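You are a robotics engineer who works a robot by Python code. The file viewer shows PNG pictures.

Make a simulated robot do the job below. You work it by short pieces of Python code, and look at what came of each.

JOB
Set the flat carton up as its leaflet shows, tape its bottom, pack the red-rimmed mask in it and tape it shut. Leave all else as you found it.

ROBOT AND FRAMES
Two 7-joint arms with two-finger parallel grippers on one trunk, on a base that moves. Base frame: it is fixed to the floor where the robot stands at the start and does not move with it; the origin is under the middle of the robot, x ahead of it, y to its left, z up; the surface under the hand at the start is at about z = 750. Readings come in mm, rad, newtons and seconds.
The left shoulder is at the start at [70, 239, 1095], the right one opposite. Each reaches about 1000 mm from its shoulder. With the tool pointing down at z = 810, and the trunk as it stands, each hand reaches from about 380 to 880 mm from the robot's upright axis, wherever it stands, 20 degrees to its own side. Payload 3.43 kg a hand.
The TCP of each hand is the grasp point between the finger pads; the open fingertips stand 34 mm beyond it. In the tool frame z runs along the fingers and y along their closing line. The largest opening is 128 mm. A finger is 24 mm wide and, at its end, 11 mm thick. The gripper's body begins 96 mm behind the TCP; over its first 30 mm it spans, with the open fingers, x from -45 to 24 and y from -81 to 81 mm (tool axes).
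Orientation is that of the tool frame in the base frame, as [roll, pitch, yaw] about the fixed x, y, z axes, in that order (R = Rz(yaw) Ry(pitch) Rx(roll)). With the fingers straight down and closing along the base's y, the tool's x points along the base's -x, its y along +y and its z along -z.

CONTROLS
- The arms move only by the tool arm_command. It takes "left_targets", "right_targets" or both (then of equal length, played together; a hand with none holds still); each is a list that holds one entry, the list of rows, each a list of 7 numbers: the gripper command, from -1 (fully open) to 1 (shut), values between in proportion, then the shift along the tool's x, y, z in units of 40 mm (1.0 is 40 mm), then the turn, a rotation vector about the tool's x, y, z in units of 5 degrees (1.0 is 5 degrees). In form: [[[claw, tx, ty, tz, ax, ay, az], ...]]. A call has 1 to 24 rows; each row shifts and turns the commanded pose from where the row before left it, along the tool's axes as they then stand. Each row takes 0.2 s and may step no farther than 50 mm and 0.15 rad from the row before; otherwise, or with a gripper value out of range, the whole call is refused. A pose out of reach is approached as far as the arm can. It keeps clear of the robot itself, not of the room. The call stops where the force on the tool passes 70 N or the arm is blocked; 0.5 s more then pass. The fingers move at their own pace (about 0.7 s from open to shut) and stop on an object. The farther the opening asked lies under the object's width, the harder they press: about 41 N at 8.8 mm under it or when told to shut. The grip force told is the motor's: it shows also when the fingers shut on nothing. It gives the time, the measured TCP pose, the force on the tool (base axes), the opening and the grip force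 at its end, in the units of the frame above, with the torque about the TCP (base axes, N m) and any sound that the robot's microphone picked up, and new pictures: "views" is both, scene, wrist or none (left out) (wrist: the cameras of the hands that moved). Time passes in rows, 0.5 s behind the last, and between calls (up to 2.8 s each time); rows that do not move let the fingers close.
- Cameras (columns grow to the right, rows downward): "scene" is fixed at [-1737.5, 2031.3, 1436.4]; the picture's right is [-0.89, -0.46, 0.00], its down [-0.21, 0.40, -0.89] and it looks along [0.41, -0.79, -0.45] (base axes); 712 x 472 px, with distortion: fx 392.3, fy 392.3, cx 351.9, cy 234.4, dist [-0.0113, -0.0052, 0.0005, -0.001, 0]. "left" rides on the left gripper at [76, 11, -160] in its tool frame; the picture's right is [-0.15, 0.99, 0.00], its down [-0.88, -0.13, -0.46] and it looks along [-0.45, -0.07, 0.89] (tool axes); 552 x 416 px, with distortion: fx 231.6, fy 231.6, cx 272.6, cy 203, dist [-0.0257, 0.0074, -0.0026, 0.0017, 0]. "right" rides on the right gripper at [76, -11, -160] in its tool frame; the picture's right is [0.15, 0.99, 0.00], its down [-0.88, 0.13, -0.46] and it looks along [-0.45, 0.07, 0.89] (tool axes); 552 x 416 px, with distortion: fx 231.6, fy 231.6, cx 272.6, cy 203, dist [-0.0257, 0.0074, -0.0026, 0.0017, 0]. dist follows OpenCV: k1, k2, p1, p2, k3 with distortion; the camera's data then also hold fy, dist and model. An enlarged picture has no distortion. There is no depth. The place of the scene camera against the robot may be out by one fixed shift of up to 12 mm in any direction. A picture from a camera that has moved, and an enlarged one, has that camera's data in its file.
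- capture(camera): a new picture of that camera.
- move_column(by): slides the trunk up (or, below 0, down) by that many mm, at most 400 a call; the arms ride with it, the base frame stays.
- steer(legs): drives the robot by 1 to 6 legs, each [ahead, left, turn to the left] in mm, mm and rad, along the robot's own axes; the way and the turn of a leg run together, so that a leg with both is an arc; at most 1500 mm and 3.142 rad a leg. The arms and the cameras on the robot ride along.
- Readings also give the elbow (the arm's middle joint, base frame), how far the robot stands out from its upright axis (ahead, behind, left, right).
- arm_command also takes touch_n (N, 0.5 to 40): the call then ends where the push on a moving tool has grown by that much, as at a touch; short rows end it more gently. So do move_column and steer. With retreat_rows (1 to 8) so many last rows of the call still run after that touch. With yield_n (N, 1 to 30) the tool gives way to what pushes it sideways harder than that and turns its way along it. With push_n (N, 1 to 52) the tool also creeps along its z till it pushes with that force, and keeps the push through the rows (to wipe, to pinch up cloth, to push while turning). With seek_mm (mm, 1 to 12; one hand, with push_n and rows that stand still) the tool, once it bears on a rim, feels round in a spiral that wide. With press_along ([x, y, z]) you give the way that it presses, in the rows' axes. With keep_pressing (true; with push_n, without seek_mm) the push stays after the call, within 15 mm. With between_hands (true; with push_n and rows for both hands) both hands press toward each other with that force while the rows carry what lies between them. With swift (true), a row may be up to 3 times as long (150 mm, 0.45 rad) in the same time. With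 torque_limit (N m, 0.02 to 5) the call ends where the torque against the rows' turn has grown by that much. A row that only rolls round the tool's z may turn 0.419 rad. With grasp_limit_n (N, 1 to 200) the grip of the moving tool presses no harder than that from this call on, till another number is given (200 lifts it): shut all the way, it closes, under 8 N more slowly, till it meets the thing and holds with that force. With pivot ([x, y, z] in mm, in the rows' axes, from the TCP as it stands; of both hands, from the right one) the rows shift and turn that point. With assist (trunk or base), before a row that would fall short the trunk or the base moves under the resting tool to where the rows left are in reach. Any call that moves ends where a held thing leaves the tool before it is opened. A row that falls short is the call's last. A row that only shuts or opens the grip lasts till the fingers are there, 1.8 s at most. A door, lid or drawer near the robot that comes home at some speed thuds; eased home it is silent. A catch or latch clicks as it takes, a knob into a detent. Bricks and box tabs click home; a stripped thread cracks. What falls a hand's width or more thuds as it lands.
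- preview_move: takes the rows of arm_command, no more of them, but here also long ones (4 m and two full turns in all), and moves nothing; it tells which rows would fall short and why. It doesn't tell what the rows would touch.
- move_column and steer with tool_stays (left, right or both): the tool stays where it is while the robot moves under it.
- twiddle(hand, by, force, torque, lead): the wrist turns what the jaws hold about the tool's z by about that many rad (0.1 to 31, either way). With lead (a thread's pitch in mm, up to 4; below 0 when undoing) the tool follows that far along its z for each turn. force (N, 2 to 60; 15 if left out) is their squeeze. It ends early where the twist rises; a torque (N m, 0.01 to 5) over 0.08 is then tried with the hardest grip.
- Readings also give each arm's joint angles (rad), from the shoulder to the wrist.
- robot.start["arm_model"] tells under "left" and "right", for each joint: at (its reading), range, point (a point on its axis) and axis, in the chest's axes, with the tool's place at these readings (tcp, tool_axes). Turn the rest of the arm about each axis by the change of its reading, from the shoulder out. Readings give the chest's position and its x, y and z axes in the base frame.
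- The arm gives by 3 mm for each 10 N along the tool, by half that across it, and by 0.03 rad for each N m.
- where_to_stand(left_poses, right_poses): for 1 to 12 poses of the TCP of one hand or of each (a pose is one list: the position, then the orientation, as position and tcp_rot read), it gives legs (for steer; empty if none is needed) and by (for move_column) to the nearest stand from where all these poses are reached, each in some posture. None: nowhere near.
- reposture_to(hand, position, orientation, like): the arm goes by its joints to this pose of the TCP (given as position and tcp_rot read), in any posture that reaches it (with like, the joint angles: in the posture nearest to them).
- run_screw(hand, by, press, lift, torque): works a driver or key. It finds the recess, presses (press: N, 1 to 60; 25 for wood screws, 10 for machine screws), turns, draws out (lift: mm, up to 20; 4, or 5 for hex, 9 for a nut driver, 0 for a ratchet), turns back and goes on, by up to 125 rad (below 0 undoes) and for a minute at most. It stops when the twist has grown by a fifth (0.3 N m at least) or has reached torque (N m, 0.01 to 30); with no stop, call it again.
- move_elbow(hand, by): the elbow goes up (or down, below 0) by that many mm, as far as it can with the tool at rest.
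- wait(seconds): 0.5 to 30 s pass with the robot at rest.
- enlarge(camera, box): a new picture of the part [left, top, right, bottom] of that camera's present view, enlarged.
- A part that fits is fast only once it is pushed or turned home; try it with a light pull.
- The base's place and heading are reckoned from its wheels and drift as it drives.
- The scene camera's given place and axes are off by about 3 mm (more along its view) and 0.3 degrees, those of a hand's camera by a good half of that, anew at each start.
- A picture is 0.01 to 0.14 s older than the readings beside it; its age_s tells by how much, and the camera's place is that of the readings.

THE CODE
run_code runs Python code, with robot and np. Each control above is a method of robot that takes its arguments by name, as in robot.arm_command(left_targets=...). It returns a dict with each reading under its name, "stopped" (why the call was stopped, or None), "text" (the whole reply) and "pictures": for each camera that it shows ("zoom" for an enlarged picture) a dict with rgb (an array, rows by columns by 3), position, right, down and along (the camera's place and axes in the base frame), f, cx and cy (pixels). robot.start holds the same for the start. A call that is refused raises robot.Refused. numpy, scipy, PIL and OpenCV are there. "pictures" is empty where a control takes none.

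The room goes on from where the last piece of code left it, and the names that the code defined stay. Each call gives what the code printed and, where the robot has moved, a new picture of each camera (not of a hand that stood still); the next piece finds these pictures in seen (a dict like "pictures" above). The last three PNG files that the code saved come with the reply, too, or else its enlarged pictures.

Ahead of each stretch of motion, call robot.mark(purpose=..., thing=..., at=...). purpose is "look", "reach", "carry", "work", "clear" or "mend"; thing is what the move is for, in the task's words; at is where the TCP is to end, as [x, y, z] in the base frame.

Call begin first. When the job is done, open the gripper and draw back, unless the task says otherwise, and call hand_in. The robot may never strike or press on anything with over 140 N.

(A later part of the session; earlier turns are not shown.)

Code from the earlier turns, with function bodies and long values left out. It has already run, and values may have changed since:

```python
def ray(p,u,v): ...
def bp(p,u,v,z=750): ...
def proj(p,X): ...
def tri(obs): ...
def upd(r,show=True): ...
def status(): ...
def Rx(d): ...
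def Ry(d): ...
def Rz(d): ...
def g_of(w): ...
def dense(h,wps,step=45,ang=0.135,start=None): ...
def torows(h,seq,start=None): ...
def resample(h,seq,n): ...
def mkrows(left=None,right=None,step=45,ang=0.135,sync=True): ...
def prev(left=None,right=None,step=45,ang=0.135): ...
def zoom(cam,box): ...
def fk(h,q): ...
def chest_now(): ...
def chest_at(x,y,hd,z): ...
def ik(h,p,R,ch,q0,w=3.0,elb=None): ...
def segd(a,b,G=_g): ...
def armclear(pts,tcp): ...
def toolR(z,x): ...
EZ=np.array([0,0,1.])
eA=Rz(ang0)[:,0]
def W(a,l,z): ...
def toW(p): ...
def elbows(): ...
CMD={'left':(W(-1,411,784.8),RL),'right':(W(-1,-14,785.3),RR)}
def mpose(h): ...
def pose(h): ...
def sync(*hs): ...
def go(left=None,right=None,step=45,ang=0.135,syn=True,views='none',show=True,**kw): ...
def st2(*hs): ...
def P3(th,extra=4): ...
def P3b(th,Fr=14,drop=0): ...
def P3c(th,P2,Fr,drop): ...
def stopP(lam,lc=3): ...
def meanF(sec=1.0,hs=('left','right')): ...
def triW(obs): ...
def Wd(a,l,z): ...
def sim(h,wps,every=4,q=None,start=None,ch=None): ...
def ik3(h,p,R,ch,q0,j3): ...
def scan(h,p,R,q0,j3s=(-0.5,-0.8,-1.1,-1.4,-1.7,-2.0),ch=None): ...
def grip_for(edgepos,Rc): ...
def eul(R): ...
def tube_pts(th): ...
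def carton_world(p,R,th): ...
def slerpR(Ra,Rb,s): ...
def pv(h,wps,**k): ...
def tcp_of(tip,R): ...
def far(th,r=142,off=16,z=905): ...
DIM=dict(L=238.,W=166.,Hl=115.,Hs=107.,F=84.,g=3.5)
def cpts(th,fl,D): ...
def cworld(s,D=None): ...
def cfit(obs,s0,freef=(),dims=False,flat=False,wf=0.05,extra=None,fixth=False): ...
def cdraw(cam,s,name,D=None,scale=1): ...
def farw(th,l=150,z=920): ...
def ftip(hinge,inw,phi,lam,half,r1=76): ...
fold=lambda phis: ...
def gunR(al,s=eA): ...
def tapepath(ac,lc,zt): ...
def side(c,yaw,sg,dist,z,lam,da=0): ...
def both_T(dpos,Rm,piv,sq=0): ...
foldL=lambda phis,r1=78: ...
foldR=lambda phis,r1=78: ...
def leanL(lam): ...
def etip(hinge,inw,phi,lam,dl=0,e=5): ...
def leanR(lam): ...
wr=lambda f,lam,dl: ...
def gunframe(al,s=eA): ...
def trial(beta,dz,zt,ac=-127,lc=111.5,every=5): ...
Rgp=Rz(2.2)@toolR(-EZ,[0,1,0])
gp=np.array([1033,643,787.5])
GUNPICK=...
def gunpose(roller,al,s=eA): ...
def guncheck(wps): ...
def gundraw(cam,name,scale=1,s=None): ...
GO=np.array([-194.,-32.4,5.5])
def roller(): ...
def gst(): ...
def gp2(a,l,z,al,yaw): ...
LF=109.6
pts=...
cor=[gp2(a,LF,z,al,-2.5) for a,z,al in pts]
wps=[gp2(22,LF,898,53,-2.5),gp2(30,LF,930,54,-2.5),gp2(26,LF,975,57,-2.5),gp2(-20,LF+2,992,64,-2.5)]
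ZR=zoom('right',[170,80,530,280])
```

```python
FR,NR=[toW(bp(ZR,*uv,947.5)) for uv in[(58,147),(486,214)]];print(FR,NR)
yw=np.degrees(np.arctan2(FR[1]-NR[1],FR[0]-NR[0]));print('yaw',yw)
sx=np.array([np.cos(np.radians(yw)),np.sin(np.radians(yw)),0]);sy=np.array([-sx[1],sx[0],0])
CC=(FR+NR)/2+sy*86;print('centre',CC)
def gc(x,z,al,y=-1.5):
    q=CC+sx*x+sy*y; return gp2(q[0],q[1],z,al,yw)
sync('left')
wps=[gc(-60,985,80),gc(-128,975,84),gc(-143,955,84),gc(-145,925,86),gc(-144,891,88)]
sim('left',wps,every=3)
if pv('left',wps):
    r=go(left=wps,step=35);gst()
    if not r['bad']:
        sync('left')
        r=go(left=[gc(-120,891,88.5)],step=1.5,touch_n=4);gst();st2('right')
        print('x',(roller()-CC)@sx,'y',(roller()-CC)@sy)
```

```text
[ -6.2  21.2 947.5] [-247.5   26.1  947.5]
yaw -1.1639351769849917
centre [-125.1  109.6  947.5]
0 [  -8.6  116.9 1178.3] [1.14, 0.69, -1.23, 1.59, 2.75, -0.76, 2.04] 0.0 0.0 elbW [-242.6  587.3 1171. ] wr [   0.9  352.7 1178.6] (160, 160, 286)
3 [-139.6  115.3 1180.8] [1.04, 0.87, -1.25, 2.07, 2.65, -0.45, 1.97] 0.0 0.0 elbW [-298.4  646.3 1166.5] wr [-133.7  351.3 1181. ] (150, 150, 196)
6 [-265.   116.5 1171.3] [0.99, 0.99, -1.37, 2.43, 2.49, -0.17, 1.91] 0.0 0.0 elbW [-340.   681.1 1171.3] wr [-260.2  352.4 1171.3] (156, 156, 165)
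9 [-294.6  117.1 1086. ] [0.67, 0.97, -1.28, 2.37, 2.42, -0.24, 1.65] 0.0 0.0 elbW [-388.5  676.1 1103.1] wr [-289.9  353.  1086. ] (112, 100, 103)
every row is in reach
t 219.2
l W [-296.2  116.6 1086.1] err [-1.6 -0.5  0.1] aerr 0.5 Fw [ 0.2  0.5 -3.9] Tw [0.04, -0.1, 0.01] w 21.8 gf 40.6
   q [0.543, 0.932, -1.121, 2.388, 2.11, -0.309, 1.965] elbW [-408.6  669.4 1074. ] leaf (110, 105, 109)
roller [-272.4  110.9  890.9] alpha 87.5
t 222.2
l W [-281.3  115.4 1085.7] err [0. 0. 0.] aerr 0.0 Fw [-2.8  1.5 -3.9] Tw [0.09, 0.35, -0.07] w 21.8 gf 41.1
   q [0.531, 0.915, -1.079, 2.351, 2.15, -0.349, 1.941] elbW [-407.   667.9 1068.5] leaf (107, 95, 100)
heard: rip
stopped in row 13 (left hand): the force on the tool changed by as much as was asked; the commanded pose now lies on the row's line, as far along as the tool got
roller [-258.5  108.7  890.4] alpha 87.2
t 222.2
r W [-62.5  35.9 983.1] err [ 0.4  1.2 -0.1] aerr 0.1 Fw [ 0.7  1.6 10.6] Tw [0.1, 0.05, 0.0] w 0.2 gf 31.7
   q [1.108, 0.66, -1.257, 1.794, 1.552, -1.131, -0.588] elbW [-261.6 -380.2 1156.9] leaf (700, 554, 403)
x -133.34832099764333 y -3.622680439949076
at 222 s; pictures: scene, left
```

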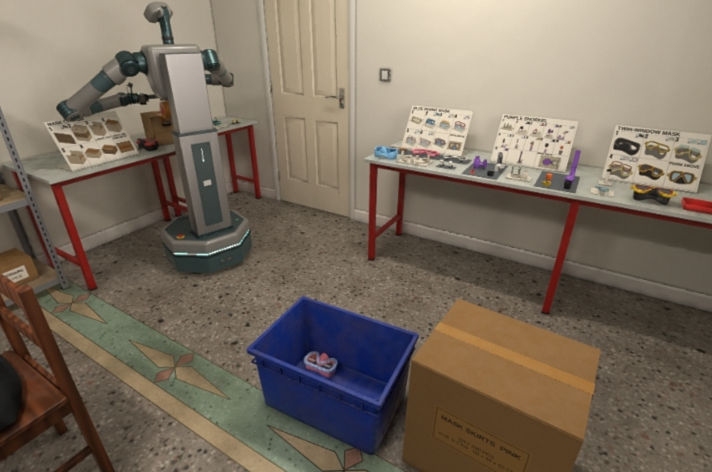

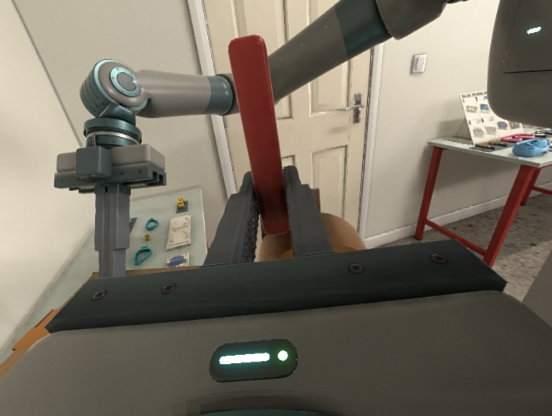

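```python
x0=-133.3
pts=[(6,890.5,88),(7,895,88),(7,904,88),(7,913,87.5),(7,922,87),(7,931,86.5),(7,939,86),(7.5,944,86),(9,948,85.5),(11.5,951,85),(15,952.3,85),(20,952.5,85),(27,952.5,85),(35,952.5,85)]
wps=[gc(x0+d,z,al,-2.5) for d,z,al in pts]
robot.mark(purpose='work',thing='tape on the bottom of the carton',at=wps[-1][0].tolist())
r=go(left=wps+[(None,None,None,2)]);gst();st2('right')
if not r['bad'] and 'snap' not in r['text']:
    r=upd(robot.move_elbow(hand='left',by=70),False);print([l for l in r['text'].split('\n') if 'heard' in l]);st2('left');gst()
ZS3=zoom('scene',[130,90,180,134])
```

```text
t 225.6
l W [-244.4  115.3 1152.6] err [-5.7  0.4  4. ] aerr 1.8 Fw [-9.   0.6  1.9] Tw [0.01, 1.54, -0.18] w 23.4 gf 40.8
   q [0.763, 0.918, -1.101, 2.349, 2.18, -0.344, 2.194] elbW [-357.9  663.2 1115.3] leaf (107, 107, 147)
heard: rip, rip
roller [-235.   109.2  956.2] alpha 83.3
t 225.6
r W [-61.7  35.2 982.5] err [ 1.2  0.5 -0.7] aerr 0.4 Fw [ 4.4 -0.1 10. ] Tw [0.12, -0.13, -0.02] w 0.2 gf 31.6
   q [1.107, 0.661, -1.257, 1.796, 1.545, -1.126, -0.586] elbW [-261.6 -380.2 1156.9] leaf (701, 554, 404)
[]
t 227.1
l W [-244.5  113.8 1151.8] err [-5.8 -1.2  3.2] aerr 1.4 Fw [-7.3 -1.   0.7] Tw [-0.19, 1.38, -0.16] w 23.9 gf 40.7
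   q [1.03, 0.963, -1.447, 2.347, 2.815, -0.215, 1.562] elbW [-330.4  675.  1174.3] leaf (158, 141, 147)
roller [-233.7  106.6  955.5] alpha 83.7
at 227 s; pictures: scene, left, 284_zoom.png
```

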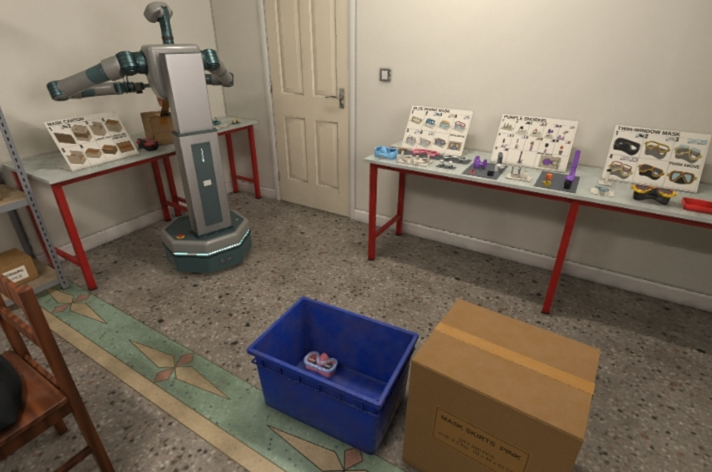

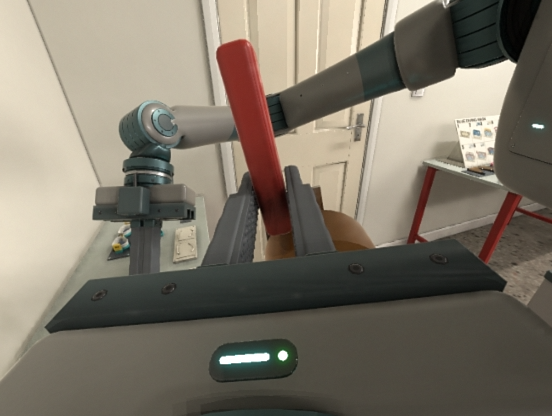

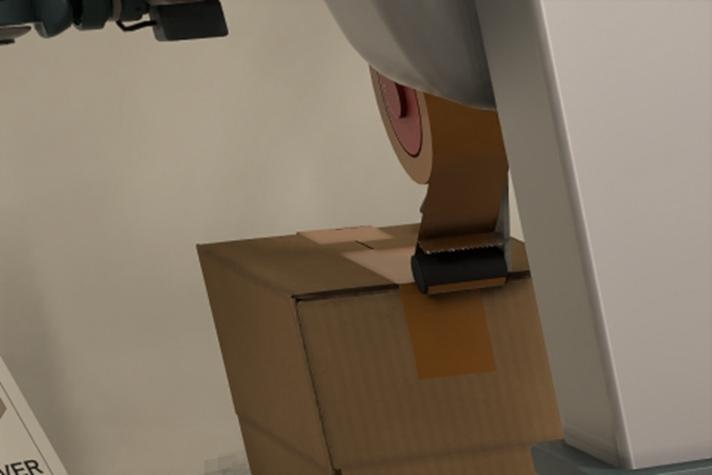

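```python
pts=[(30,953.5,85),(24,955,85),(19,956.5,85),(19,957.5,85),(24,957.5,85),(30,956.5,85),(36,955,85),(43,954,85)]
wps=[gc(x0+d,z,al,-1.5) for d,z,al in pts]
robot.mark(purpose='mend',thing='tape on the bottom of the carton',at=wps[-1][0].tolist())
r=go(left=wps+[(None,None,None,2)]);gst();st2('right')
ZS3=zoom('scene',[130,90,180,134]);ZR=zoom('right',[170,80,530,280])
```

```text
t 229.3
l W [-233.2  116.2 1157.2] err [-2.5  0.4  7.1] aerr 1.6 Fw [-1.7 -0.4 10.9] Tw [-0.01, -0.04, 0.0] w 21.6 gf 41.2
   q [0.983, 0.956, -1.353, 2.33, 2.602, -0.243, 1.745] elbW [-332.9  675.3 1160. ] leaf (146, 142, 150)
heard: rip
roller [-212.3  109.9  961.6] alpha 86.6
t 229.3
r W [-61.8  35.1 982.5] err [ 1.1  0.4 -0.7] aerr 0.3 Fw [ 3.8  0.8 11.9] Tw [0.14, -0.13, -0.05] w 0.2 gf 31.8
   q [1.107, 0.661, -1.257, 1.798, 1.545, -1.127, -0.586] elbW [-259.5 -380.1 1156.8] leaf (700, 554, 404)
at 229 s; pictures: scene, left, 287_zoom.png, 288_zoom.png
```

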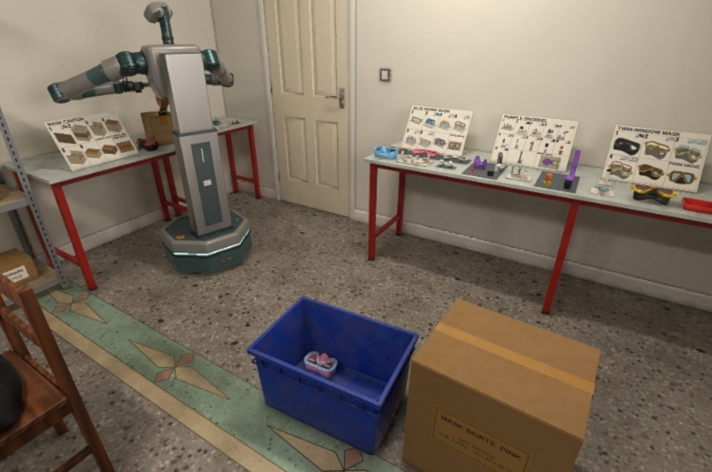

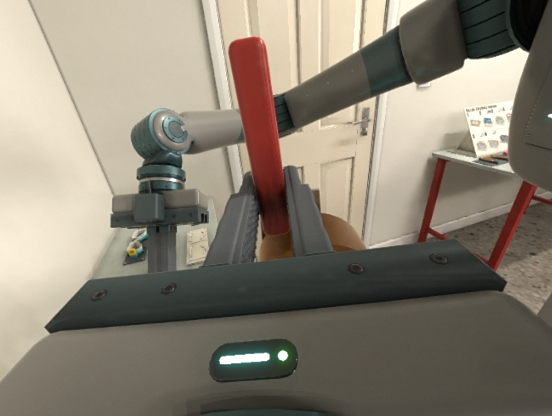

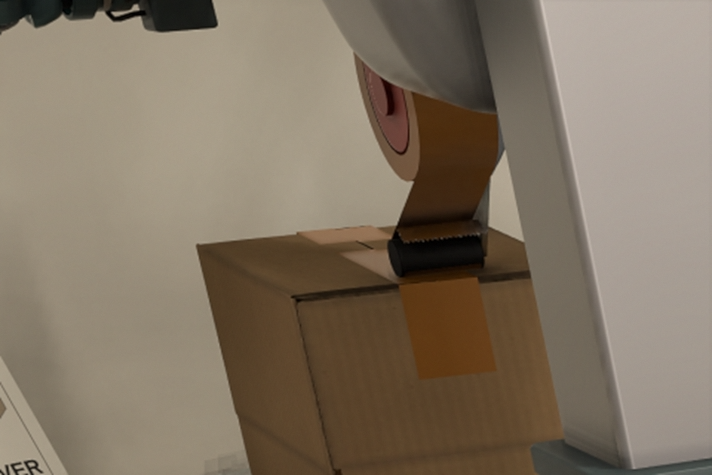

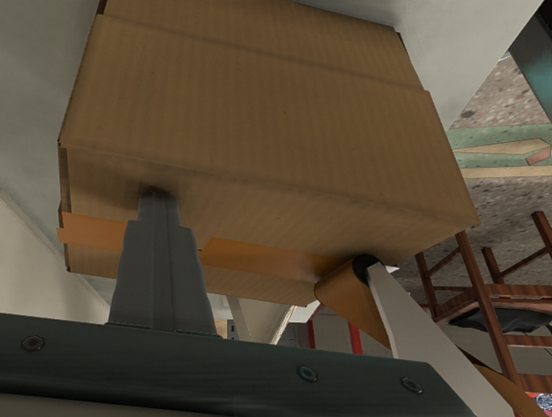

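```python
FR,NR=[toW(bp(ZR,*uv,947.5)) for uv in[(59,144),(478,226)]]
yw2=np.degrees(np.arctan2(FR[1]-NR[1],FR[0]-NR[0]))
sx=np.array([np.cos(np.radians(yw2)),np.sin(np.radians(yw2)),0]);sy=np.array([-sx[1],sx[0],0]);CC=(FR+NR)/2+sy*86
print(FR,NR,yw2,CC,'roller x,y',(roller()-CC)@sx,(roller()-CC)@sy)
p,R=CMD['left'];c_=toW(p+R@GO);xs,ys=(c_-CC)@sx,(c_-CC)@sy;print(xs,ys)
def gq(x,y,z,al,yaw): q=CC+sx*x+sy*y; return gp2(q[0],q[1],z,al,yaw)
T=np.linspace(0,1,14)[1:]
wps=[gq(xs+(70-xs)*t,ys+(-2-ys)*t,954-3*min(1,2*t),85-15*t,yw+(yw2-yw)*t) for t in T]
robot.mark(purpose='work',thing='tape on the bottom of the carton',at=wps[-1][0].tolist())
r=go(left=wps+[(None,None,None,2)]);gst();st2('right')
```

```text
[ -6.1  19.6 947.5] [-248.6   36.4  947.5] -3.9664282863480222 [-121.4  113.8  947.5] roller x,y -90.4790347994416 -10.200429922838396
-93.5796601101788 -10.291581228933655
t 232.4
l W [ -18.8  108.8 1154.9] err [-3.3 -1.1 10.5] aerr 1.1 Fw [-0.7  0.8  5.8] Tw [0.05, 0.36, 0.04] w 21.6 gf 41.2
   q [0.962, 0.62, -0.995, 1.595, 2.489, -0.846, 2.142] elbW [-257.3  565.7 1113.3] leaf (99, 99, 271)
heard: rip, rip
roller [-51.3 105.8 960.9] alpha 71.2
t 232.4
r W [-61.7  34.9 982.5] err [ 1.2  0.2 -0.7] aerr 0.3 Fw [ 2.9  0.5 11.3] Tw [0.15, -0.09, -0.02] w 0.2 gf 32.4
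   q [1.107, 0.661, -1.257, 1.801, 1.545, -1.127, -0.583] elbW [-261.3 -379.7 1157.3] leaf (699, 553, 404)
at 232 s; pictures: scene, left
```

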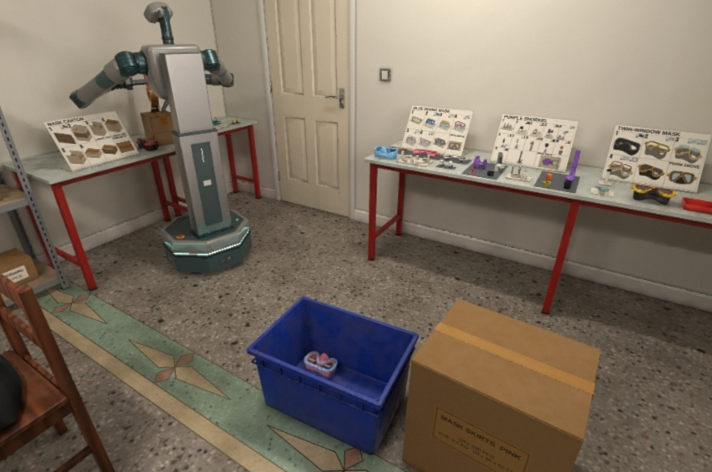

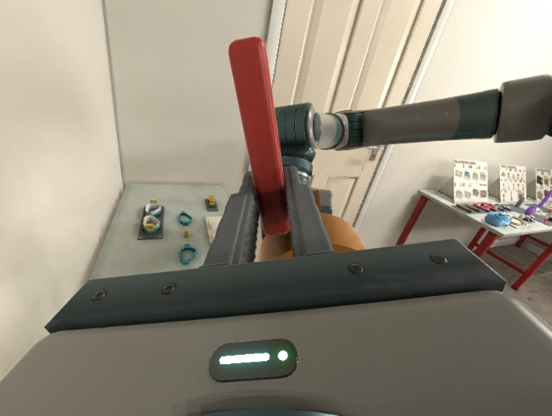

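```python
r=upd(robot.move_elbow(hand='left',by=65),False);print([l for l in r['text'].split('\n') if 'heard' in l]);st2('left');gst()
pm,Rm_=mpose('left')
CMD['left']=(pm-2.5*EZ,gunR(71.3,Rz(yw2)@eA))
p,R=CMD['left'];c_=toW(p+R@GO);xs,ys=(c_-CC)@sx,(c_-CC)@sy;print(xs,ys,c_)
T=np.linspace(0,1,9)[1:]
wps=[gq(xs+(108-xs)*t,ys+(-2-ys)*t,c_[2]+(954-c_[2])*t,71.3-26.3*t,yw2) for t in T]
r=go(left=wps+[(None,None,None,2)]);gst();st2('right')
```

```text
[]
t 233.7
l W [ -16.9  108.5 1155. ] err [-1.4 -1.5 10.6] aerr 1.5 Fw [-0.4 -2.1  5.2] Tw [-0.11, 0.17, 0.01] w 21.6 gf 41.5
   q [1.154, 0.686, -1.323, 1.592, 2.847, -0.747, 1.862] elbW [-241.9  586.3 1169.5] leaf (162, 162, 271)
roller [-48.2 104.1 960.8] alpha 71.5
73.12439404766984 -3.563656096254851 [-48.7 105.2 958.4]
t 235.8
l W [ 100.4  103.9 1117.6] err [-0.2  2.   3.5] aerr 1.6 Fw [1.1 1.1 7.1] Tw [0.09, 0.98, -0.08] w 21.6 gf 40.8
   q [1.058, 0.36, -0.941, 0.965, 2.489, -1.182, 2.431] elbW [-203.6  467.8 1125.2] leaf (118, 118, 364)
heard: rip
roller [-18.5 106.9 960.8] alpha 43.4
t 235.8
r W [-60.5  33.7 983.4] err [ 2.4 -0.9  0.2] aerr 0.4 Fw [ 3.   1.1 12.1] Tw [0.11, -0.12, -0.02] w 0.2 gf 32.5
   q [1.103, 0.661, -1.258, 1.799, 1.541, -1.124, -0.585] elbW [-263.  -375.1 1159.5] leaf (700, 554, 406)
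at 236 s; pictures: scene, left
```

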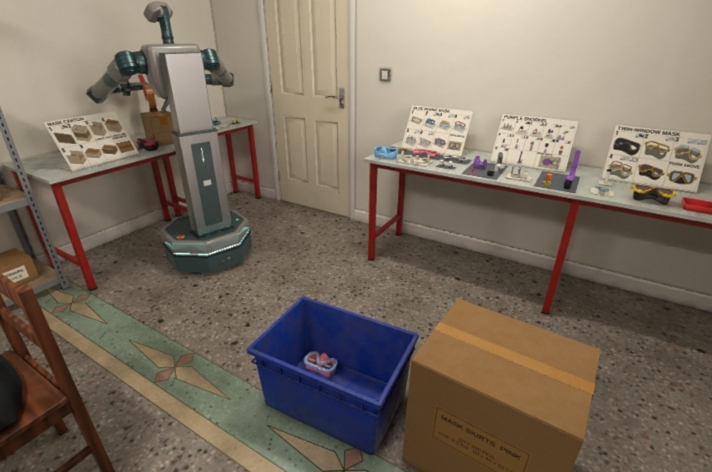

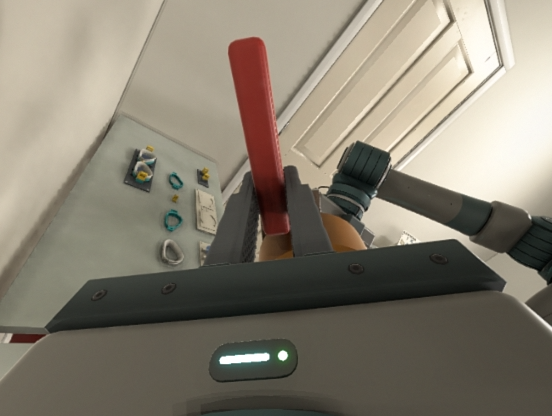

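```python
pts=[(114,955,45),(120,955.3,44.5),(125,955.3,44),(128.5,954,43.5),(130.3,951,43),(130.6,946,42.5),(130.6,940,42.5),(130.6,933,42.5),(130.6,925,42.5),(130.6,917,42.5),(130.6,909,42.5),(130.6,901,42.5),(130.6,893,42.5)]
cor=[gq(x,-2,z,al,yw2) for x,z,al in pts]
robot.mark(purpose='work',thing='tape on the bottom of the carton',at=cor[-1][0].tolist())
r=go(left=cor+[(None,None,None,2)]);gst();st2('right');print('x',(roller()-CC)@sx)
```

```text
t 238.9
l W [ 132.7  100.3 1047.1] err [ 2.7  0.5 -0.9] aerr 1.2 Fw [ 3.2 -0.6 -4.3] Tw [-0.02, -0.61, 0.01] w 21.6 gf 41.1
   q [1.091, 0.175, -0.873, 0.49, 2.426, -1.414, 2.213] elbW [-181.6  385.5 1130.3] leaf (122, 122, 382)
heard: rip
roller [ 14.8 103.5 889.6] alpha 43.8
t 238.9
r W [-60.8  34.9 982.9] err [ 2.1  0.3 -0.3] aerr 0.2 Fw [-0.3  0.3 10.7] Tw [0.14, 0.05, 0.01] w 0.2 gf 31.8
   q [1.108, 0.661, -1.255, 1.803, 1.552, -1.133, -0.583] elbW [-263.4 -378.5 1158.2] leaf (699, 555, 405)
x 136.54222014607404
at 239 s; pictures: scene, left
```

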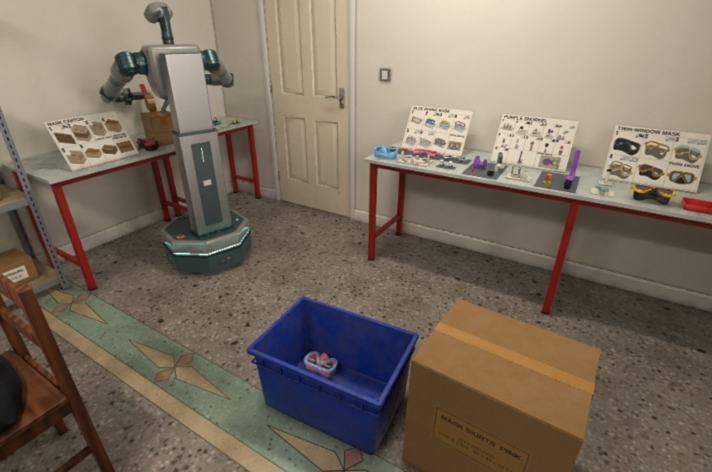

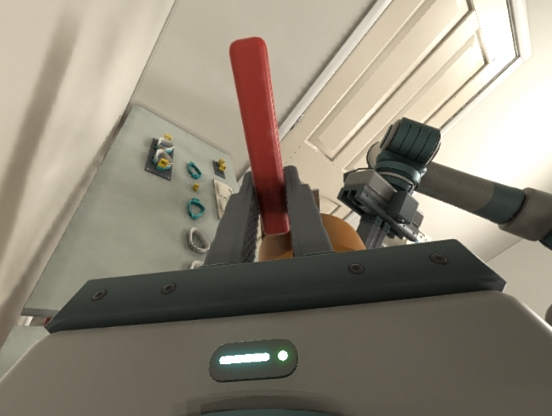

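```python
import inspect
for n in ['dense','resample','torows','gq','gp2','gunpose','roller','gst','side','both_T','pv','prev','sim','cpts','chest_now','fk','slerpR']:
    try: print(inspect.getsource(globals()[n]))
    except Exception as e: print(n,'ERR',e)
print(DIM, CC, yw2)
gst(); st2()
z=zoom('scene',[114,80,194,160])
```

```text
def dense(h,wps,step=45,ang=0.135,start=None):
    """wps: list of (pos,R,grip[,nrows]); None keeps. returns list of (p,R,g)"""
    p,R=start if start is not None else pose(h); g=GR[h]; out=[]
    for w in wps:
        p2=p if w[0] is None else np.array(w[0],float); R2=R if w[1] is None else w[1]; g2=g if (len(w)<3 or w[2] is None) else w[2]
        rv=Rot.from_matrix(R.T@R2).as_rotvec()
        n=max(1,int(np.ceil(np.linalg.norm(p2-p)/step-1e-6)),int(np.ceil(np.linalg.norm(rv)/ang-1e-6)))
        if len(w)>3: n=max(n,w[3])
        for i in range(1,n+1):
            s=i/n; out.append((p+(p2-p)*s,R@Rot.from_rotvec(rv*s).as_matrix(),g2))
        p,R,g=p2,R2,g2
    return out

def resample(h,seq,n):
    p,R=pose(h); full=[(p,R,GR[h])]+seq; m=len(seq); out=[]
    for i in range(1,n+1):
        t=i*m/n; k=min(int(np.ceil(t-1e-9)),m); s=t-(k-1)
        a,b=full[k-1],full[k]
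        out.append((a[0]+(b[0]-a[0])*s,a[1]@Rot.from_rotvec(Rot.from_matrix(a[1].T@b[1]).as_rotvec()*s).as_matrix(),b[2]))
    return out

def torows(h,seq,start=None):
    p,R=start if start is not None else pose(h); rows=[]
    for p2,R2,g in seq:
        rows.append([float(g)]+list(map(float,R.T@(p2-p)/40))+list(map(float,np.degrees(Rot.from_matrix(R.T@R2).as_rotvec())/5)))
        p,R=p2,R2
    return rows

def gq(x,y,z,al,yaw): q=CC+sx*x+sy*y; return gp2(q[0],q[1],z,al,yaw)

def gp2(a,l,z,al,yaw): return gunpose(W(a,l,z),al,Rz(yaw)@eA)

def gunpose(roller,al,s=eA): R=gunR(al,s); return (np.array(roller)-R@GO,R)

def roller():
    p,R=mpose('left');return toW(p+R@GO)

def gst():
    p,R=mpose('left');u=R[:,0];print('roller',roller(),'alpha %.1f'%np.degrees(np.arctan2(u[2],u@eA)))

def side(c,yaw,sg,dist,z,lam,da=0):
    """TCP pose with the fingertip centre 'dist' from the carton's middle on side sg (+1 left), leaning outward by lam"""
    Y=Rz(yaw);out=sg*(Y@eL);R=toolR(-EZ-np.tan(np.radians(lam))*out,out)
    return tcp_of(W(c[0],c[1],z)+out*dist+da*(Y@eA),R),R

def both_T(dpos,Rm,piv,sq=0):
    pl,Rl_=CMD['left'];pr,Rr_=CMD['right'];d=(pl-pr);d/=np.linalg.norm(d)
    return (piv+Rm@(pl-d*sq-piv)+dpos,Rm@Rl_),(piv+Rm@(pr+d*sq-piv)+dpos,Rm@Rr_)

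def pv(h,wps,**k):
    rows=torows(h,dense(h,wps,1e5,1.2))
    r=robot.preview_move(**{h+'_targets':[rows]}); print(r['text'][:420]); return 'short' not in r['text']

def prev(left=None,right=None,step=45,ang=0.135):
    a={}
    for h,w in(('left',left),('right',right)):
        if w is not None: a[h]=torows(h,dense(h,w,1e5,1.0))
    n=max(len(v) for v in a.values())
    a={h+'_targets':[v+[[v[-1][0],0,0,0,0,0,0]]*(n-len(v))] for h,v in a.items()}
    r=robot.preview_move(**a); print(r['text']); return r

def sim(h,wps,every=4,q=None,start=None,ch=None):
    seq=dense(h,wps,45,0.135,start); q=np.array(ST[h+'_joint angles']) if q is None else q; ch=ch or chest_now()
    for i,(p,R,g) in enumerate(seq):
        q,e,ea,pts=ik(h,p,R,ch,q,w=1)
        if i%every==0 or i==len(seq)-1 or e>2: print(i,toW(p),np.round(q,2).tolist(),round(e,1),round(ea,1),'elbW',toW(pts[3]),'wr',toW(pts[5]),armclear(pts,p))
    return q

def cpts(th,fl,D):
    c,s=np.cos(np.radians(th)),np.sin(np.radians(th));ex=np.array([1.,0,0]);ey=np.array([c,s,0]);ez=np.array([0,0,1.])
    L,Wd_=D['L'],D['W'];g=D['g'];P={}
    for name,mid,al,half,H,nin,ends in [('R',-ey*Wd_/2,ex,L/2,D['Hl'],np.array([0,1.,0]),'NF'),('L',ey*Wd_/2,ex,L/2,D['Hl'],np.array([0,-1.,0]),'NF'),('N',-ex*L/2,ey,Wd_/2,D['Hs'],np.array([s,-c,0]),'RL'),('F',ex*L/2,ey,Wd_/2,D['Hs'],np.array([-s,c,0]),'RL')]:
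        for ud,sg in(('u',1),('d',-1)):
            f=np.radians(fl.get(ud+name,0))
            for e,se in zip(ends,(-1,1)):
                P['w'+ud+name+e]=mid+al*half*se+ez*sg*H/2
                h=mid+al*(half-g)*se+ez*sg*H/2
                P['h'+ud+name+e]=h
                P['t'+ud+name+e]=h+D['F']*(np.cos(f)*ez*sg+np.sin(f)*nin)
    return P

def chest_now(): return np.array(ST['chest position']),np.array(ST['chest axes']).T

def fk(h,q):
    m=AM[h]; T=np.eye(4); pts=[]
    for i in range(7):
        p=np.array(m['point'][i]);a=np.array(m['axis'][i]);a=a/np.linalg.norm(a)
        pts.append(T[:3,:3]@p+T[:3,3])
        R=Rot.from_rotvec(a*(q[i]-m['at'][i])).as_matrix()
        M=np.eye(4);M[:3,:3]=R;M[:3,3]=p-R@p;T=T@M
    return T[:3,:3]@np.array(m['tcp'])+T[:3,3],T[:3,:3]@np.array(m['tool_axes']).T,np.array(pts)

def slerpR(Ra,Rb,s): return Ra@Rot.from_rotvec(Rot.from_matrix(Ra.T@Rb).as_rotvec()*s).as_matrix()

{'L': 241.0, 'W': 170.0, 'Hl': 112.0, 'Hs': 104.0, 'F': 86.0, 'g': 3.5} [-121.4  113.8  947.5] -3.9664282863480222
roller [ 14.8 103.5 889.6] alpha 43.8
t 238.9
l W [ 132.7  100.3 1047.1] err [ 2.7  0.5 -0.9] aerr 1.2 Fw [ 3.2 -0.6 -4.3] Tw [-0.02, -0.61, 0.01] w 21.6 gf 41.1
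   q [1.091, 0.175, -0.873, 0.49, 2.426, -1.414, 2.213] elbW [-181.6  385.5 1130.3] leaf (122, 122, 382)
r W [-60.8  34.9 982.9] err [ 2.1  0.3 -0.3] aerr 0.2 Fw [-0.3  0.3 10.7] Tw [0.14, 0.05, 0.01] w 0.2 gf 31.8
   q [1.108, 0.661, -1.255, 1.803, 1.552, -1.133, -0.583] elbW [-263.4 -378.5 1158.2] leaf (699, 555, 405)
at 239 s; pictures: 297_zoom.png
```

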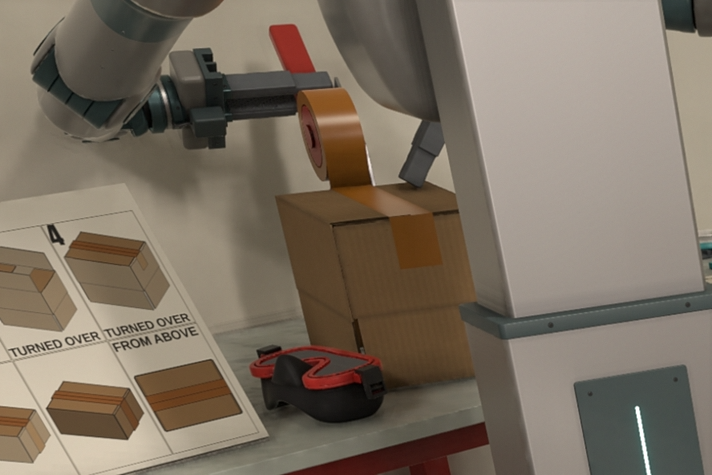

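```python
wps=[gq(130.6+0.2*(al-43),-2,893,al,yw2) for al in (46,49,52,55)]
robot.mark(purpose="work",thing="tape (cut it with the tape gun's blade)",at=[float(x) for x in wps[-1][0]])
r=go(left=wps); gst()
```

```text
t 240.3
l W [  99.   102.1 1070.6] err [ 2.9 -0.1  0.1] aerr 1.5 Fw [ 5.7 -1.  -1.8] Tw [0.02, -0.76, -0.08] w 21.6 gf 41.0
   q [0.981, 0.312, -0.836, 0.909, 2.381, -1.236, 2.168] elbW [-211.8  449.7 1090.1] leaf (83, 83, 351)
heard: snap
roller [ 18.8 102.7 890.9] alpha 56.6
at 240 s; pictures: scene, left
```

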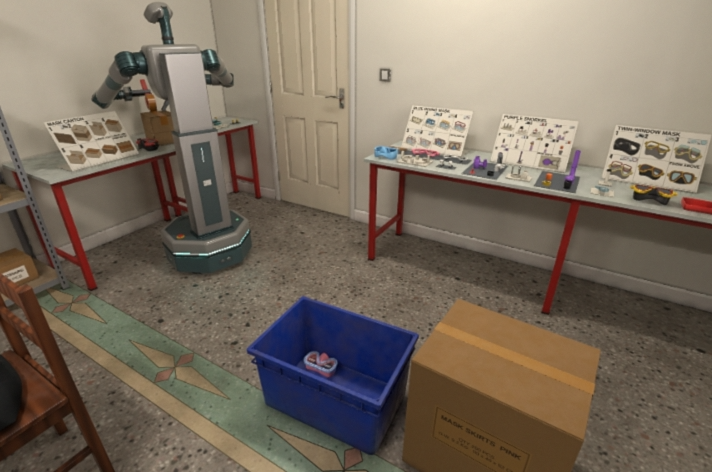

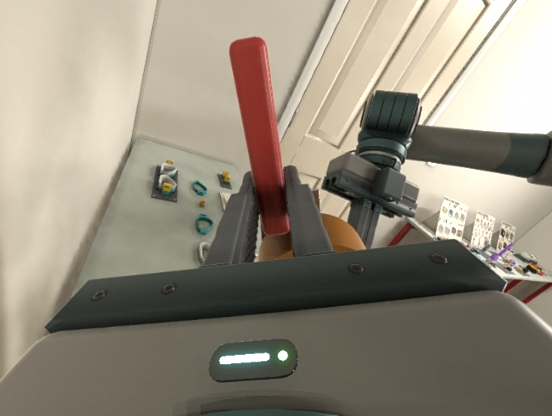

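```python
gpP,gpR=GUNPICK[0]
print(toW(gpP), gpR.round(3), Rgp.round(3), gp)
w0=gq(152,-2,905,55,yw2); w1=gq(160,-2,985,55,yw2)
Ru=w1[1]
print(toW(w0[0]),toW(w1[0]))
wps=[w0,w1,(W(40,330,1190),slerpR(Rgp,Ru,0.62)),(W(-70,590,1080),slerpR(Rgp,Ru,0.2)),(gp+[0,0,130],Rgp),(gp,Rgp)]
q=sim('left',wps,every=2)
guncheck(wps)
```

```text
[-94.8 690.7 786.1] [[-0.  1.  0.]
 [ 1.  0. -0.]
 [-0.  0. -1.]] [[-0.  1.  0.]
 [ 1.  0.  0.]
 [ 0.  0. -1.]] [1033.   643.   787.5]
[ 115.   100.9 1082.5] [ 123.   100.3 1162.5]
0 [ 115.   100.9 1082.5] [1.04, 0.26, -0.84, 0.76, 2.39, -1.31, 2.16] 0.0 0.0 elbW [-193.9  424.2 1112.1] wr [ 131.3  336.3 1082.4] (104, 104, 373)
2 [ 123.   100.3 1162.5] [1.12, 0.3, -0.84, 0.87, 2.4, -1.26, 2.3] 0.0 0.0 elbW [-182.3  438.8 1144.2] wr [ 139.3  335.8 1162.4] (139, 139, 402)
4 [ 104.6  151.4 1168.6] [1.03, 0.52, -0.86, 1.24, 2.38, -0.96, 2.63] 0.0 0.0 elbW [-224.4  527.6 1126.2] wr [  78.7  385.8 1175.5] (117, 117, 347)
6 [  86.1  202.4 1174.7] [1.02, 0.72, -0.94, 1.51, 2.34, -0.71, 2.94] 0.0 0.0 elbW [-265.1  601.4 1144.3] wr [  20.8  428.2 1195.8] (130, 130, 309)
8 [  67.7  253.4 1180.8] [1.32, 0.96, -1.43, 1.71, 2.64, -0.39, 3.0] 0.0 0.0 elbW [-297.5  671.4 1244.1] wr [ -31.7  463.4 1222.4] (227, 227, 292)
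10 [  49.2  304.5 1186.9] [1.63, 1.09, -1.83, 1.84, 2.86, -0.21, 3.0] 7.4 2.9 elbW [-334.7  704.4 1310.9] wr [ -77.2  497.  1239.8] (294, 270, 283)
11 [  40.  330. 1190.] [1.64, 1.16, -1.87, 1.89, 2.86, -0.16, 3.0] 19.8 7.8 elbW [-359.4  719.3 1311.2] wr [ -99.9  517.1 1232.8] (296, 260, 267)
12 [  29.  356. 1179.] [1.64, 1.22, -1.91, 1.94, 2.86, -0.1, 3.0] 29.5 11.5 elbW [-384.1  732.1 1308.5] wr [-124.9  534.8 1217.5] (296, 241, 244)
13 [  18.  382. 1168.] [1.65, 1.28, -1.97, 1.99, 2.86, -0.04, 3.0] 39.2 15.1 elbW [-408.9  743.  1306.5] wr [-150.3  551.1 1203. ] (298, 221, 221)
14 [   7.  408. 1157.] [1.67, 1.34, -2.03, 2.03, 2.86, 0.02, 3.0] 48.9 18.6 elbW [-433.6  752.  1304.9] wr [-175.9  565.9 1189.3] (302, 199, 199)
15 [  -4.  434. 1146.] [1.71, 1.4, -2.11, 2.07, 2.86, 0.07, 3.0] 58.4 22.1 elbW [-457.9  759.3 1303.7] wr [-201.5  579.2 1176.5] (308, 178, 178)
16 [ -15.  460. 1135.] [1.78, 1.45, -2.23, 2.1, 2.86, 0.13, 3.0] 67.9 25.5 elbW [-481.6  764.9 1302.7] wr [-226.8  590.8 1164.4] (316, 159, 159)
17 [ -26.  486. 1124.] [1.95, 1.5, -2.45, 2.13, 2.86, 0.19, 3.0] 77.3 28.9 elbW [-504.5  769.  1301.7] wr [-251.6  600.8 1152.9] (325, 141, 141)
18 [ -37.  512. 1113.] [2.03, 1.55, -2.57, 2.15, 2.86, 0.26, 3.0] 86.6 32.3 elbW [-524.9  771.4 1293.3] wr [-273.8  606.5 1138. ] (327, 122, 122)
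19 [ -48.  538. 1102.] [1.07, 1.61, -1.65, 2.18, 2.86, 0.31, 3.0] 95.8 35.7 elbW [-547.6  773.3 1297.1] wr [-299.   615.5 1130.7] (343, 114, 112)
20 [ -59.  564. 1091.] [1.38, 1.65, -2.0, 2.2, 2.86, 0.38, 3.0] 104.7 39.1 elbW [-567.   773.7 1294.2] wr [-320.8  620.2 1120.4] (352, 106, 100)
21 [ -70.  590. 1080.] [1.52, 1.69, -2.19, 2.21, 2.86, 0.45, 3.0] 113.5 42.5 elbW [-585.5  773.3 1289.1] wr [-341.4  623.  1109.7] (360, 102, 87)
22 [ -75.   610.3 1047.5] [1.86, 1.71, -2.57, 2.19, 2.86, 0.53, 3.0] 116.7 45.1 elbW [-592.5  771.6 1268.4] wr [-351.9  620.7 1084.8] (349, 86, 60)
23 [ -80.   630.7 1015. ] [1.82, 1.73, -2.57, 2.17, 2.86, 0.54, 3.0] 119.7 47.9 elbW [-602.   771.  1267.9] wr [-365.   631.3 1071.2] (355, 83, 41)
24 [-85.  651.  982.5] [1.78, 1.75, -2.57, 2.14, 2.86, 0.55, 3.0] 123.8 51.1 elbW [-610.4  770.3 1268.3] wr [-377.2  643.3 1058.6] (362, 82, 23)
25 [-90.  671.4 950. ] [1.74, 1.76, -2.57, 2.1, 2.86, 0.55, 3.0] 129.3 54.6 elbW [-617.6  769.6 1269.1] wr [-388.8  656.5 1047.2] (367, 83, 6)
26 [-95.  691.7 917.5] [1.71, 1.77, -2.57, 2.06, 2.86, 0.55, 3.0] 136.6 58.4 elbW [-623.8  768.9 1270.4] wr [-399.9  670.2 1036.9] (373, 84, 2)
27 [-95.  691.7 874.2] [1.67, 1.74, -2.57, 2.01, 2.86, 0.48, 3.0] 137.3 57.6 elbW [-610.7  770.7 1274.1] wr [-397.1  685.  1026.4] (366, 72, 3)
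28 [-95.  691.7 830.8] [1.63, 1.7, -2.57, 1.95, 2.86, 0.41, 3.0] 142.1 57.2 elbW [-595.1  772.2 1277.1] wr [-393.   697.6 1016.4] (357, 61, 7)
29 [-95.  691.7 787.5] [1.59, 1.65, -2.57, 1.9, 2.86, 0.36, 3.0] 150.5 57.1 elbW [-577.  773. 1279.] wr [-387.6  707.9 1006.4] (346, 49, 7)
[ 115.   100.9 1082.5] roller [ 31.8 124.7 905. ] leaflet 350 minz 905.0 mina -15.0
[ 113.8  125.9 1165.6] roller [ 13.  143.6 996.6] leaflet 347 minz 996.0 mina -19.0
[  86.1  202.4 1174.7] roller [ -57.3  192.4 1039.3] leaflet 272 minz 1035.0 mina -57.0
[  58.4  279.  1183.9] roller [-108.3  230.8 1089.7] leaflet 221 minz 1078.0 mina -108.0
[  29.  356. 1179.] roller [-138.5  264.8 1127.6] leaflet 198 minz 1107.0 mina -138.0
[  -4.  434. 1146.] roller [-149.6  301.2 1132.8] leaflet 173 minz 1102.0 mina -150.0
[ -37.  512. 1113.] roller [-141.3  344.9 1127.9] leaflet 153 minz 1081.0 mina -141.0
[ -70.  590. 1080.] roller [-119.6  401.  1108.9] leaflet 138 minz 1050.0 mina -120.0
[-85.  651.  982.5] roller [ -77.3  455.6 1009.7] leaflet 162 minz 951.0 mina -106.0
[-95.  691.7 874.2] roller [-50.  500.3 892.2] leaflet 234 minz 840.0 mina -134.0
at 240 s; pictures: none, as the robot has not moved
```

```python
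Ru=gq(0,0,1000,88,yw2)[1]
for mid in [[(W(-40,200,1200),slerpR(Rgp,Ru,0.92)),(W(-130,400,1210),slerpR(Rgp,Ru,0.58)),(W(-100,570,1100),slerpR(Rgp,Ru,0.22))],
            [(W(-120,200,1200),slerpR(Rgp,Ru,0.92)),(W(-150,400,1220),slerpR(Rgp,Ru,0.58)),(W(-100,570,1100),slerpR(Rgp,Ru,0.22))]]:
    wps=[w0,gq(158,-2,985,60,yw2)]+mid+[(gp+[0,0,130],Rgp),(gp,Rgp)]
    q=sim('left',wps,every=3)
    guncheck(wps)
    print()
```

```text
0 [ 115.   100.9 1082.5] [1.04, 0.26, -0.84, 0.76, 2.39, -1.31, 2.16] 0.0 0.0 elbW [-193.9  424.2 1112.1] wr [ 131.3  336.3 1082.4] (104, 104, 373)
3 [  76.2  121.3 1175.4] [1.04, 0.41, -0.79, 1.14, 2.37, -1.21, 2.2] 0.0 0.0 elbW [-207.5  485.6 1121.7] wr [ 100.3  356.  1175.6] (114, 114, 369)
6 [ -10.9  180.3 1193.8] [0.92, 0.58, -0.68, 1.46, 2.37, -1.26, 1.96] 0.0 0.0 elbW [-254.9  555.1 1102.2] wr [  35.1  411.7 1200.8] (88, 88, 315)
9 [ -62.5  250.  1202.5] [0.92, 0.66, -0.61, 1.49, 2.41, -1.53, 1.7] 0.0 0.0 elbW [-270.   587.6 1116.1] wr [  24.5  467.5 1231.1] (100, 100, 287)
12 [ -96.3  325.  1206.2] [0.98, 0.72, -0.59, 1.43, 2.41, -1.87, 1.47] 0.0 0.0 elbW [-269.1  605.5 1143.4] wr [  30.6  513.4 1270.3] (128, 128, 244)
15 [-130.  400. 1210.] [1.2, 0.9, -0.92, 1.43, 2.48, -2.01, 1.04] 0.0 0.0 elbW [-288.2  658.4 1222.1] wr [  18.1  550.  1316.1] (206, 206, 217)
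18 [-118.8  463.8 1168.8] [1.56, 0.97, -1.51, 1.36, 2.37, -2.01, 0.39] 0.0 0.0 elbW [-292.7  673.3 1305.7] wr [  28.5  568.6 1320.5] (289, 289, 196)
21 [-107.5  527.5 1127.5] [1.59, 1.02, -1.56, 1.38, 2.07, -1.99, -0.04] 0.0 0.0 elbW [-308.8  686.  1310.6] wr [  15.   588.8 1319.7] (293, 294, 189)
24 [ -99.   594.3 1063.5] [1.53, 1.12, -1.57, 1.47, 1.79, -1.81, -0.43] 0.0 0.0 elbW [-346.4  711.7 1297.8] wr [ -21.   620.4 1284.7] (282, 280, 187)
27 [-96.  667.4 954. ] [1.37, 1.25, -1.62, 1.52, 1.56, -1.41, -0.8] 0.0 0.0 elbW [-396.8  736.4 1271.3] wr [ -75.3  671.4 1189.1] (262, 228, 210)
30 [-95.  691.7 830.8] [1.17, 1.19, -1.67, 1.38, 1.51, -1.07, -0.95] 0.0 0.0 elbW [-389.3  727.  1229.7] wr [ -94.9  691.7 1066.8] (220, 153, 214)
31 [-95.  691.7 787.5] [1.1, 1.14, -1.69, 1.29, 1.52, -0.99, -0.97] 0.0 0.0 elbW [-377.   716.1 1208.5] wr [ -94.9  691.7 1023.5] (198, 128, 214)
[ 115.   100.9 1082.5] roller [ 31.8 124.7 905. ] leaflet 350 minz 905.0 mina -15.0
[  76.2  121.3 1175.4] roller [ 33.7 143.9 983.8] leaflet 326 minz 984.0 mina -39.0
[ -10.9  180.3 1193.8] roller [  24.   197.6 1000.2] leaflet 247 minz 999.0 mina -98.0
[ -62.5  250.  1202.5] roller [  30.2  255.4 1028.2] leaflet 181 minz 1022.0 mina -124.0
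[ -96.3  325.  1206.2] roller [  36.4  307.7 1060.9] leaflet 141 minz 1047.0 mina -154.0
[-130.  400. 1210.] roller [  27.   350.5 1100.9] leaflet 133 minz 1070.0 mina -206.0
[-118.8  463.8 1168.8] roller [  43.8  374.5 1100.7] leaflet 160 minz 1045.0 mina -203.0
[-107.5  527.5 1127.5] roller [  38.9  398.4 1097.5] leaflet 163 minz 1027.0 mina -190.0
[ -99.   594.3 1063.5] roller [  12.3  431.2 1062.7] leaflet 147 minz 992.0 mina -169.0
[-96.  667.4 954. ] roller [-33.  480.9 969.7] leaflet 198 minz 911.0 mina -144.0
[-95.  691.7 830.8] roller [-50.  500.3 848.8] leaflet 255 minz 797.0 mina -134.0

0 [ 115.   100.9 1082.5] [1.04, 0.26, -0.84, 0.76, 2.39, -1.31, 2.16] 0.0 0.0 elbW [-193.9  424.2 1112.1] wr [ 131.3  336.3 1082.4] (104, 104, 373)
3 [  67.7  118.  1174.3] [1.02, 0.42, -0.8, 1.19, 2.37, -1.17, 2.24] 0.0 0.0 elbW [-212.5  491.7 1116.7] wr [  90.5  352.9 1174.4] (109, 109, 360)
6 [ -44.9  167.2 1189.7] [0.86, 0.62, -0.7, 1.62, 2.36, -1.14, 2.08] 0.0 0.0 elbW [-275.2  571.7 1090.1] wr [  -3.5  399.5 1194.4] (73, 73, 284)
9 [-123.8  225.  1202.5] [0.77, 0.75, -0.58, 1.79, 2.4, -1.28, 1.86] 0.0 0.0 elbW [-316.3  619.  1093.1] wr [ -53.4  449.5 1221.6] (78, 78, 249)
12 [-135.  300. 1210.] [0.87, 0.77, -0.55, 1.64, 2.45, -1.68, 1.61] 0.0 0.0 elbW [-301.   626.  1122.9] wr [ -19.6  499.4 1261.2] (106, 106, 238)
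15 [-146.2  375.  1217.5] [0.99, 0.81, -0.56, 1.54, 2.44, -2.01, 1.35] 0.0 0.0 elbW [-290.   636.3 1159.4] wr [  -2.9  538.6 1309.1] (143, 143, 219)
18 [-137.5  442.5 1190. ] [1.46, 0.99, -1.33, 1.44, 2.44, -2.01, 0.63] 0.0 0.0 elbW [-301.6  679.9 1284.7] wr [  12.8  562.5 1326.8] (268, 268, 200)
21 [-118.8  506.3 1145. ] [1.58, 1.01, -1.54, 1.4, 2.18, -2.01, 0.12] 0.0 0.0 elbW [-307.2  684.9 1310.9] wr [  14.5  581.5 1324.7] (294, 294, 187)
24 [-100.  570. 1100.] [1.56, 1.08, -1.54, 1.44, 1.88, -1.91, -0.29] 0.0 0.0 elbW [-330.1  701.3 1306. ] wr [  -5.5  606.4 1313.2] (289, 289, 192)
27 [-97.  643.  990.5] [1.42, 1.21, -1.58, 1.51, 1.62, -1.56, -0.68] 0.0 0.0 elbW [-380.9  729.5 1278.3] wr [ -56.2  652.7 1222.7] (266, 247, 199)
30 [-95.  691.7 874.2] [1.22, 1.24, -1.64, 1.45, 1.51, -1.16, -0.93] 0.0 0.0 elbW [-401.3  735.4 1246.6] wr [ -94.9  691.7 1110.2] (239, 177, 214)
32 [-95.  691.7 787.5] [1.09, 1.14, -1.67, 1.29, 1.52, -1.0, -0.97] 0.0 0.0 elbW [-377.7  716.2 1207.4] wr [ -94.9  691.7 1023.5] (197, 128, 214)
[ 115.   100.9 1082.5] roller [ 31.8 124.7 905. ] leaflet 350 minz 905.0 mina -15.0
[  67.7  118.  1174.3] roller [ 21.  140.7 983.8] leaflet 324 minz 984.0 mina -49.0
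[ -44.9  167.2 1189.7] roller [-27.1 186.3 994. ] leaflet 235 minz 993.0 mina -140.0
[-123.8  225.  1202.5] roller [ -46.9  235.3 1020.9] leaflet 163 minz 1017.0 mina -192.0
[-135.  300. 1210.] roller [ -14.2  291.5 1054. ] leaflet 125 minz 1043.0 mina -185.0
[-146.2  375.  1217.5] roller [   4.6  337.1 1095.8] leaflet 112 minz 1075.0 mina -217.0
[-137.5  442.5 1190. ] roller [  25.6  366.8 1108.3] leaflet 145 minz 1059.0 mina -220.0
[-118.8  506.3 1145. ] roller [  35.4  390.1 1103. ] leaflet 165 minz 1036.0 mina -203.0
[-100.  570. 1100.] roller [  24.7  417.1 1090.8] leaflet 155 minz 1019.0 mina -175.0
[-97.  643.  990.5] roller [ -16.8  462.9 1002.2] leaflet 171 minz 938.0 mina -153.0
[-95.  691.7 874.2] roller [-50.  500.3 892.2] leaflet 234 minz 840.0 mina -134.0
at 240 s; pictures: none, as the robot has not moved
```

```python
w0=gq(152,-2,905,55,yw2); w1=gq(158,-2,1000,60,yw2)
pr,Rr=CMD['right']
robot.mark(purpose="clear",thing="tape gun and finger off the taped carton bottom",at=[float(x) for x in w1[0]])
r=go(left=[w0+(None,2),w1+(None,3)],right=[(pr+Wd(0,-3,12),Rr,None,2),(pr+Wd(-30,-50,25),leanR(27),g_of(80),3)],views='both'); gst()
```

```text
t 242.9
l W [ 105.9  103.9 1184.1] err [ 0.7  2.3 -0.1] aerr 0.4 Fw [ 0.2 -0.5 -3.7] Tw [-0.01, -0.23, -0.02] w 21.6 gf 41.0
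   q [1.093, 0.361, -0.826, 1.052, 2.377, -1.176, 2.314] elbW [-196.6  464.4 1140.3] leaf (135, 135, 393)
r W [ -95.2  -14.3 1003.5] err [-2.3  1.1 -4.7] aerr 0.6 Fw [0.4 0.1 0.5] Tw [0.04, -0.02, -0.04] w 80.1 gf 0.0
   q [1.178, 0.747, -1.283, 1.943, 1.513, -1.271, -0.475] elbW [-272.8 -409.  1188.1] leaf (703, 576, 437)
roller [ 36.9 102.7 999.8] alpha 60.1
at 243 s; pictures: scene, right, left
```

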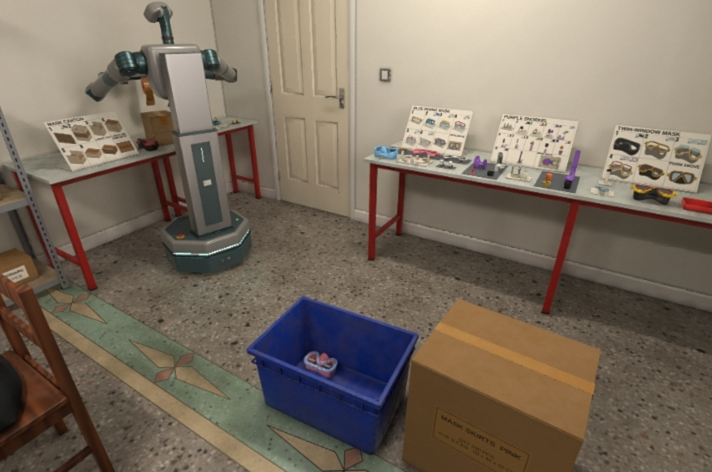

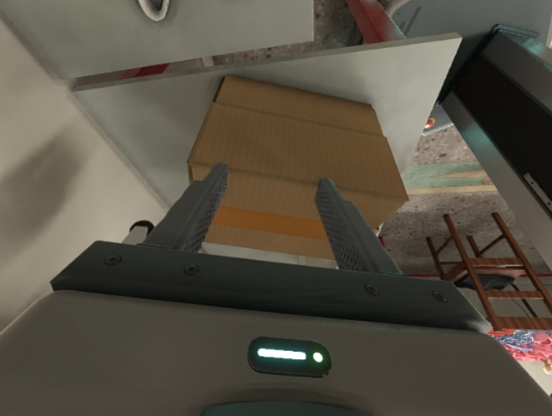

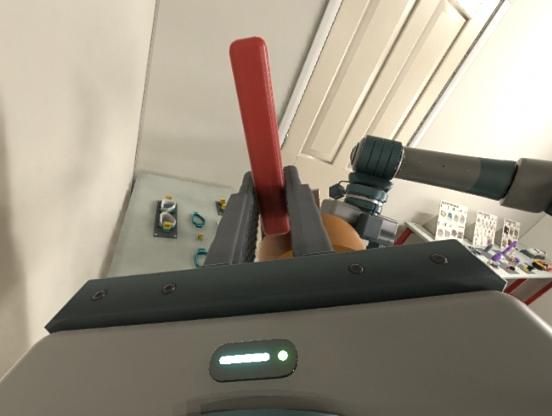

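```python
zr=zoom('right',[170,50,430,270]); zs=zoom('scene',[124,70,204,160])
print(zr['rgb'].shape)
```

```text
(417, 552, 3)
at 243 s; pictures: 302_zoom.png, 303_zoom.png
```

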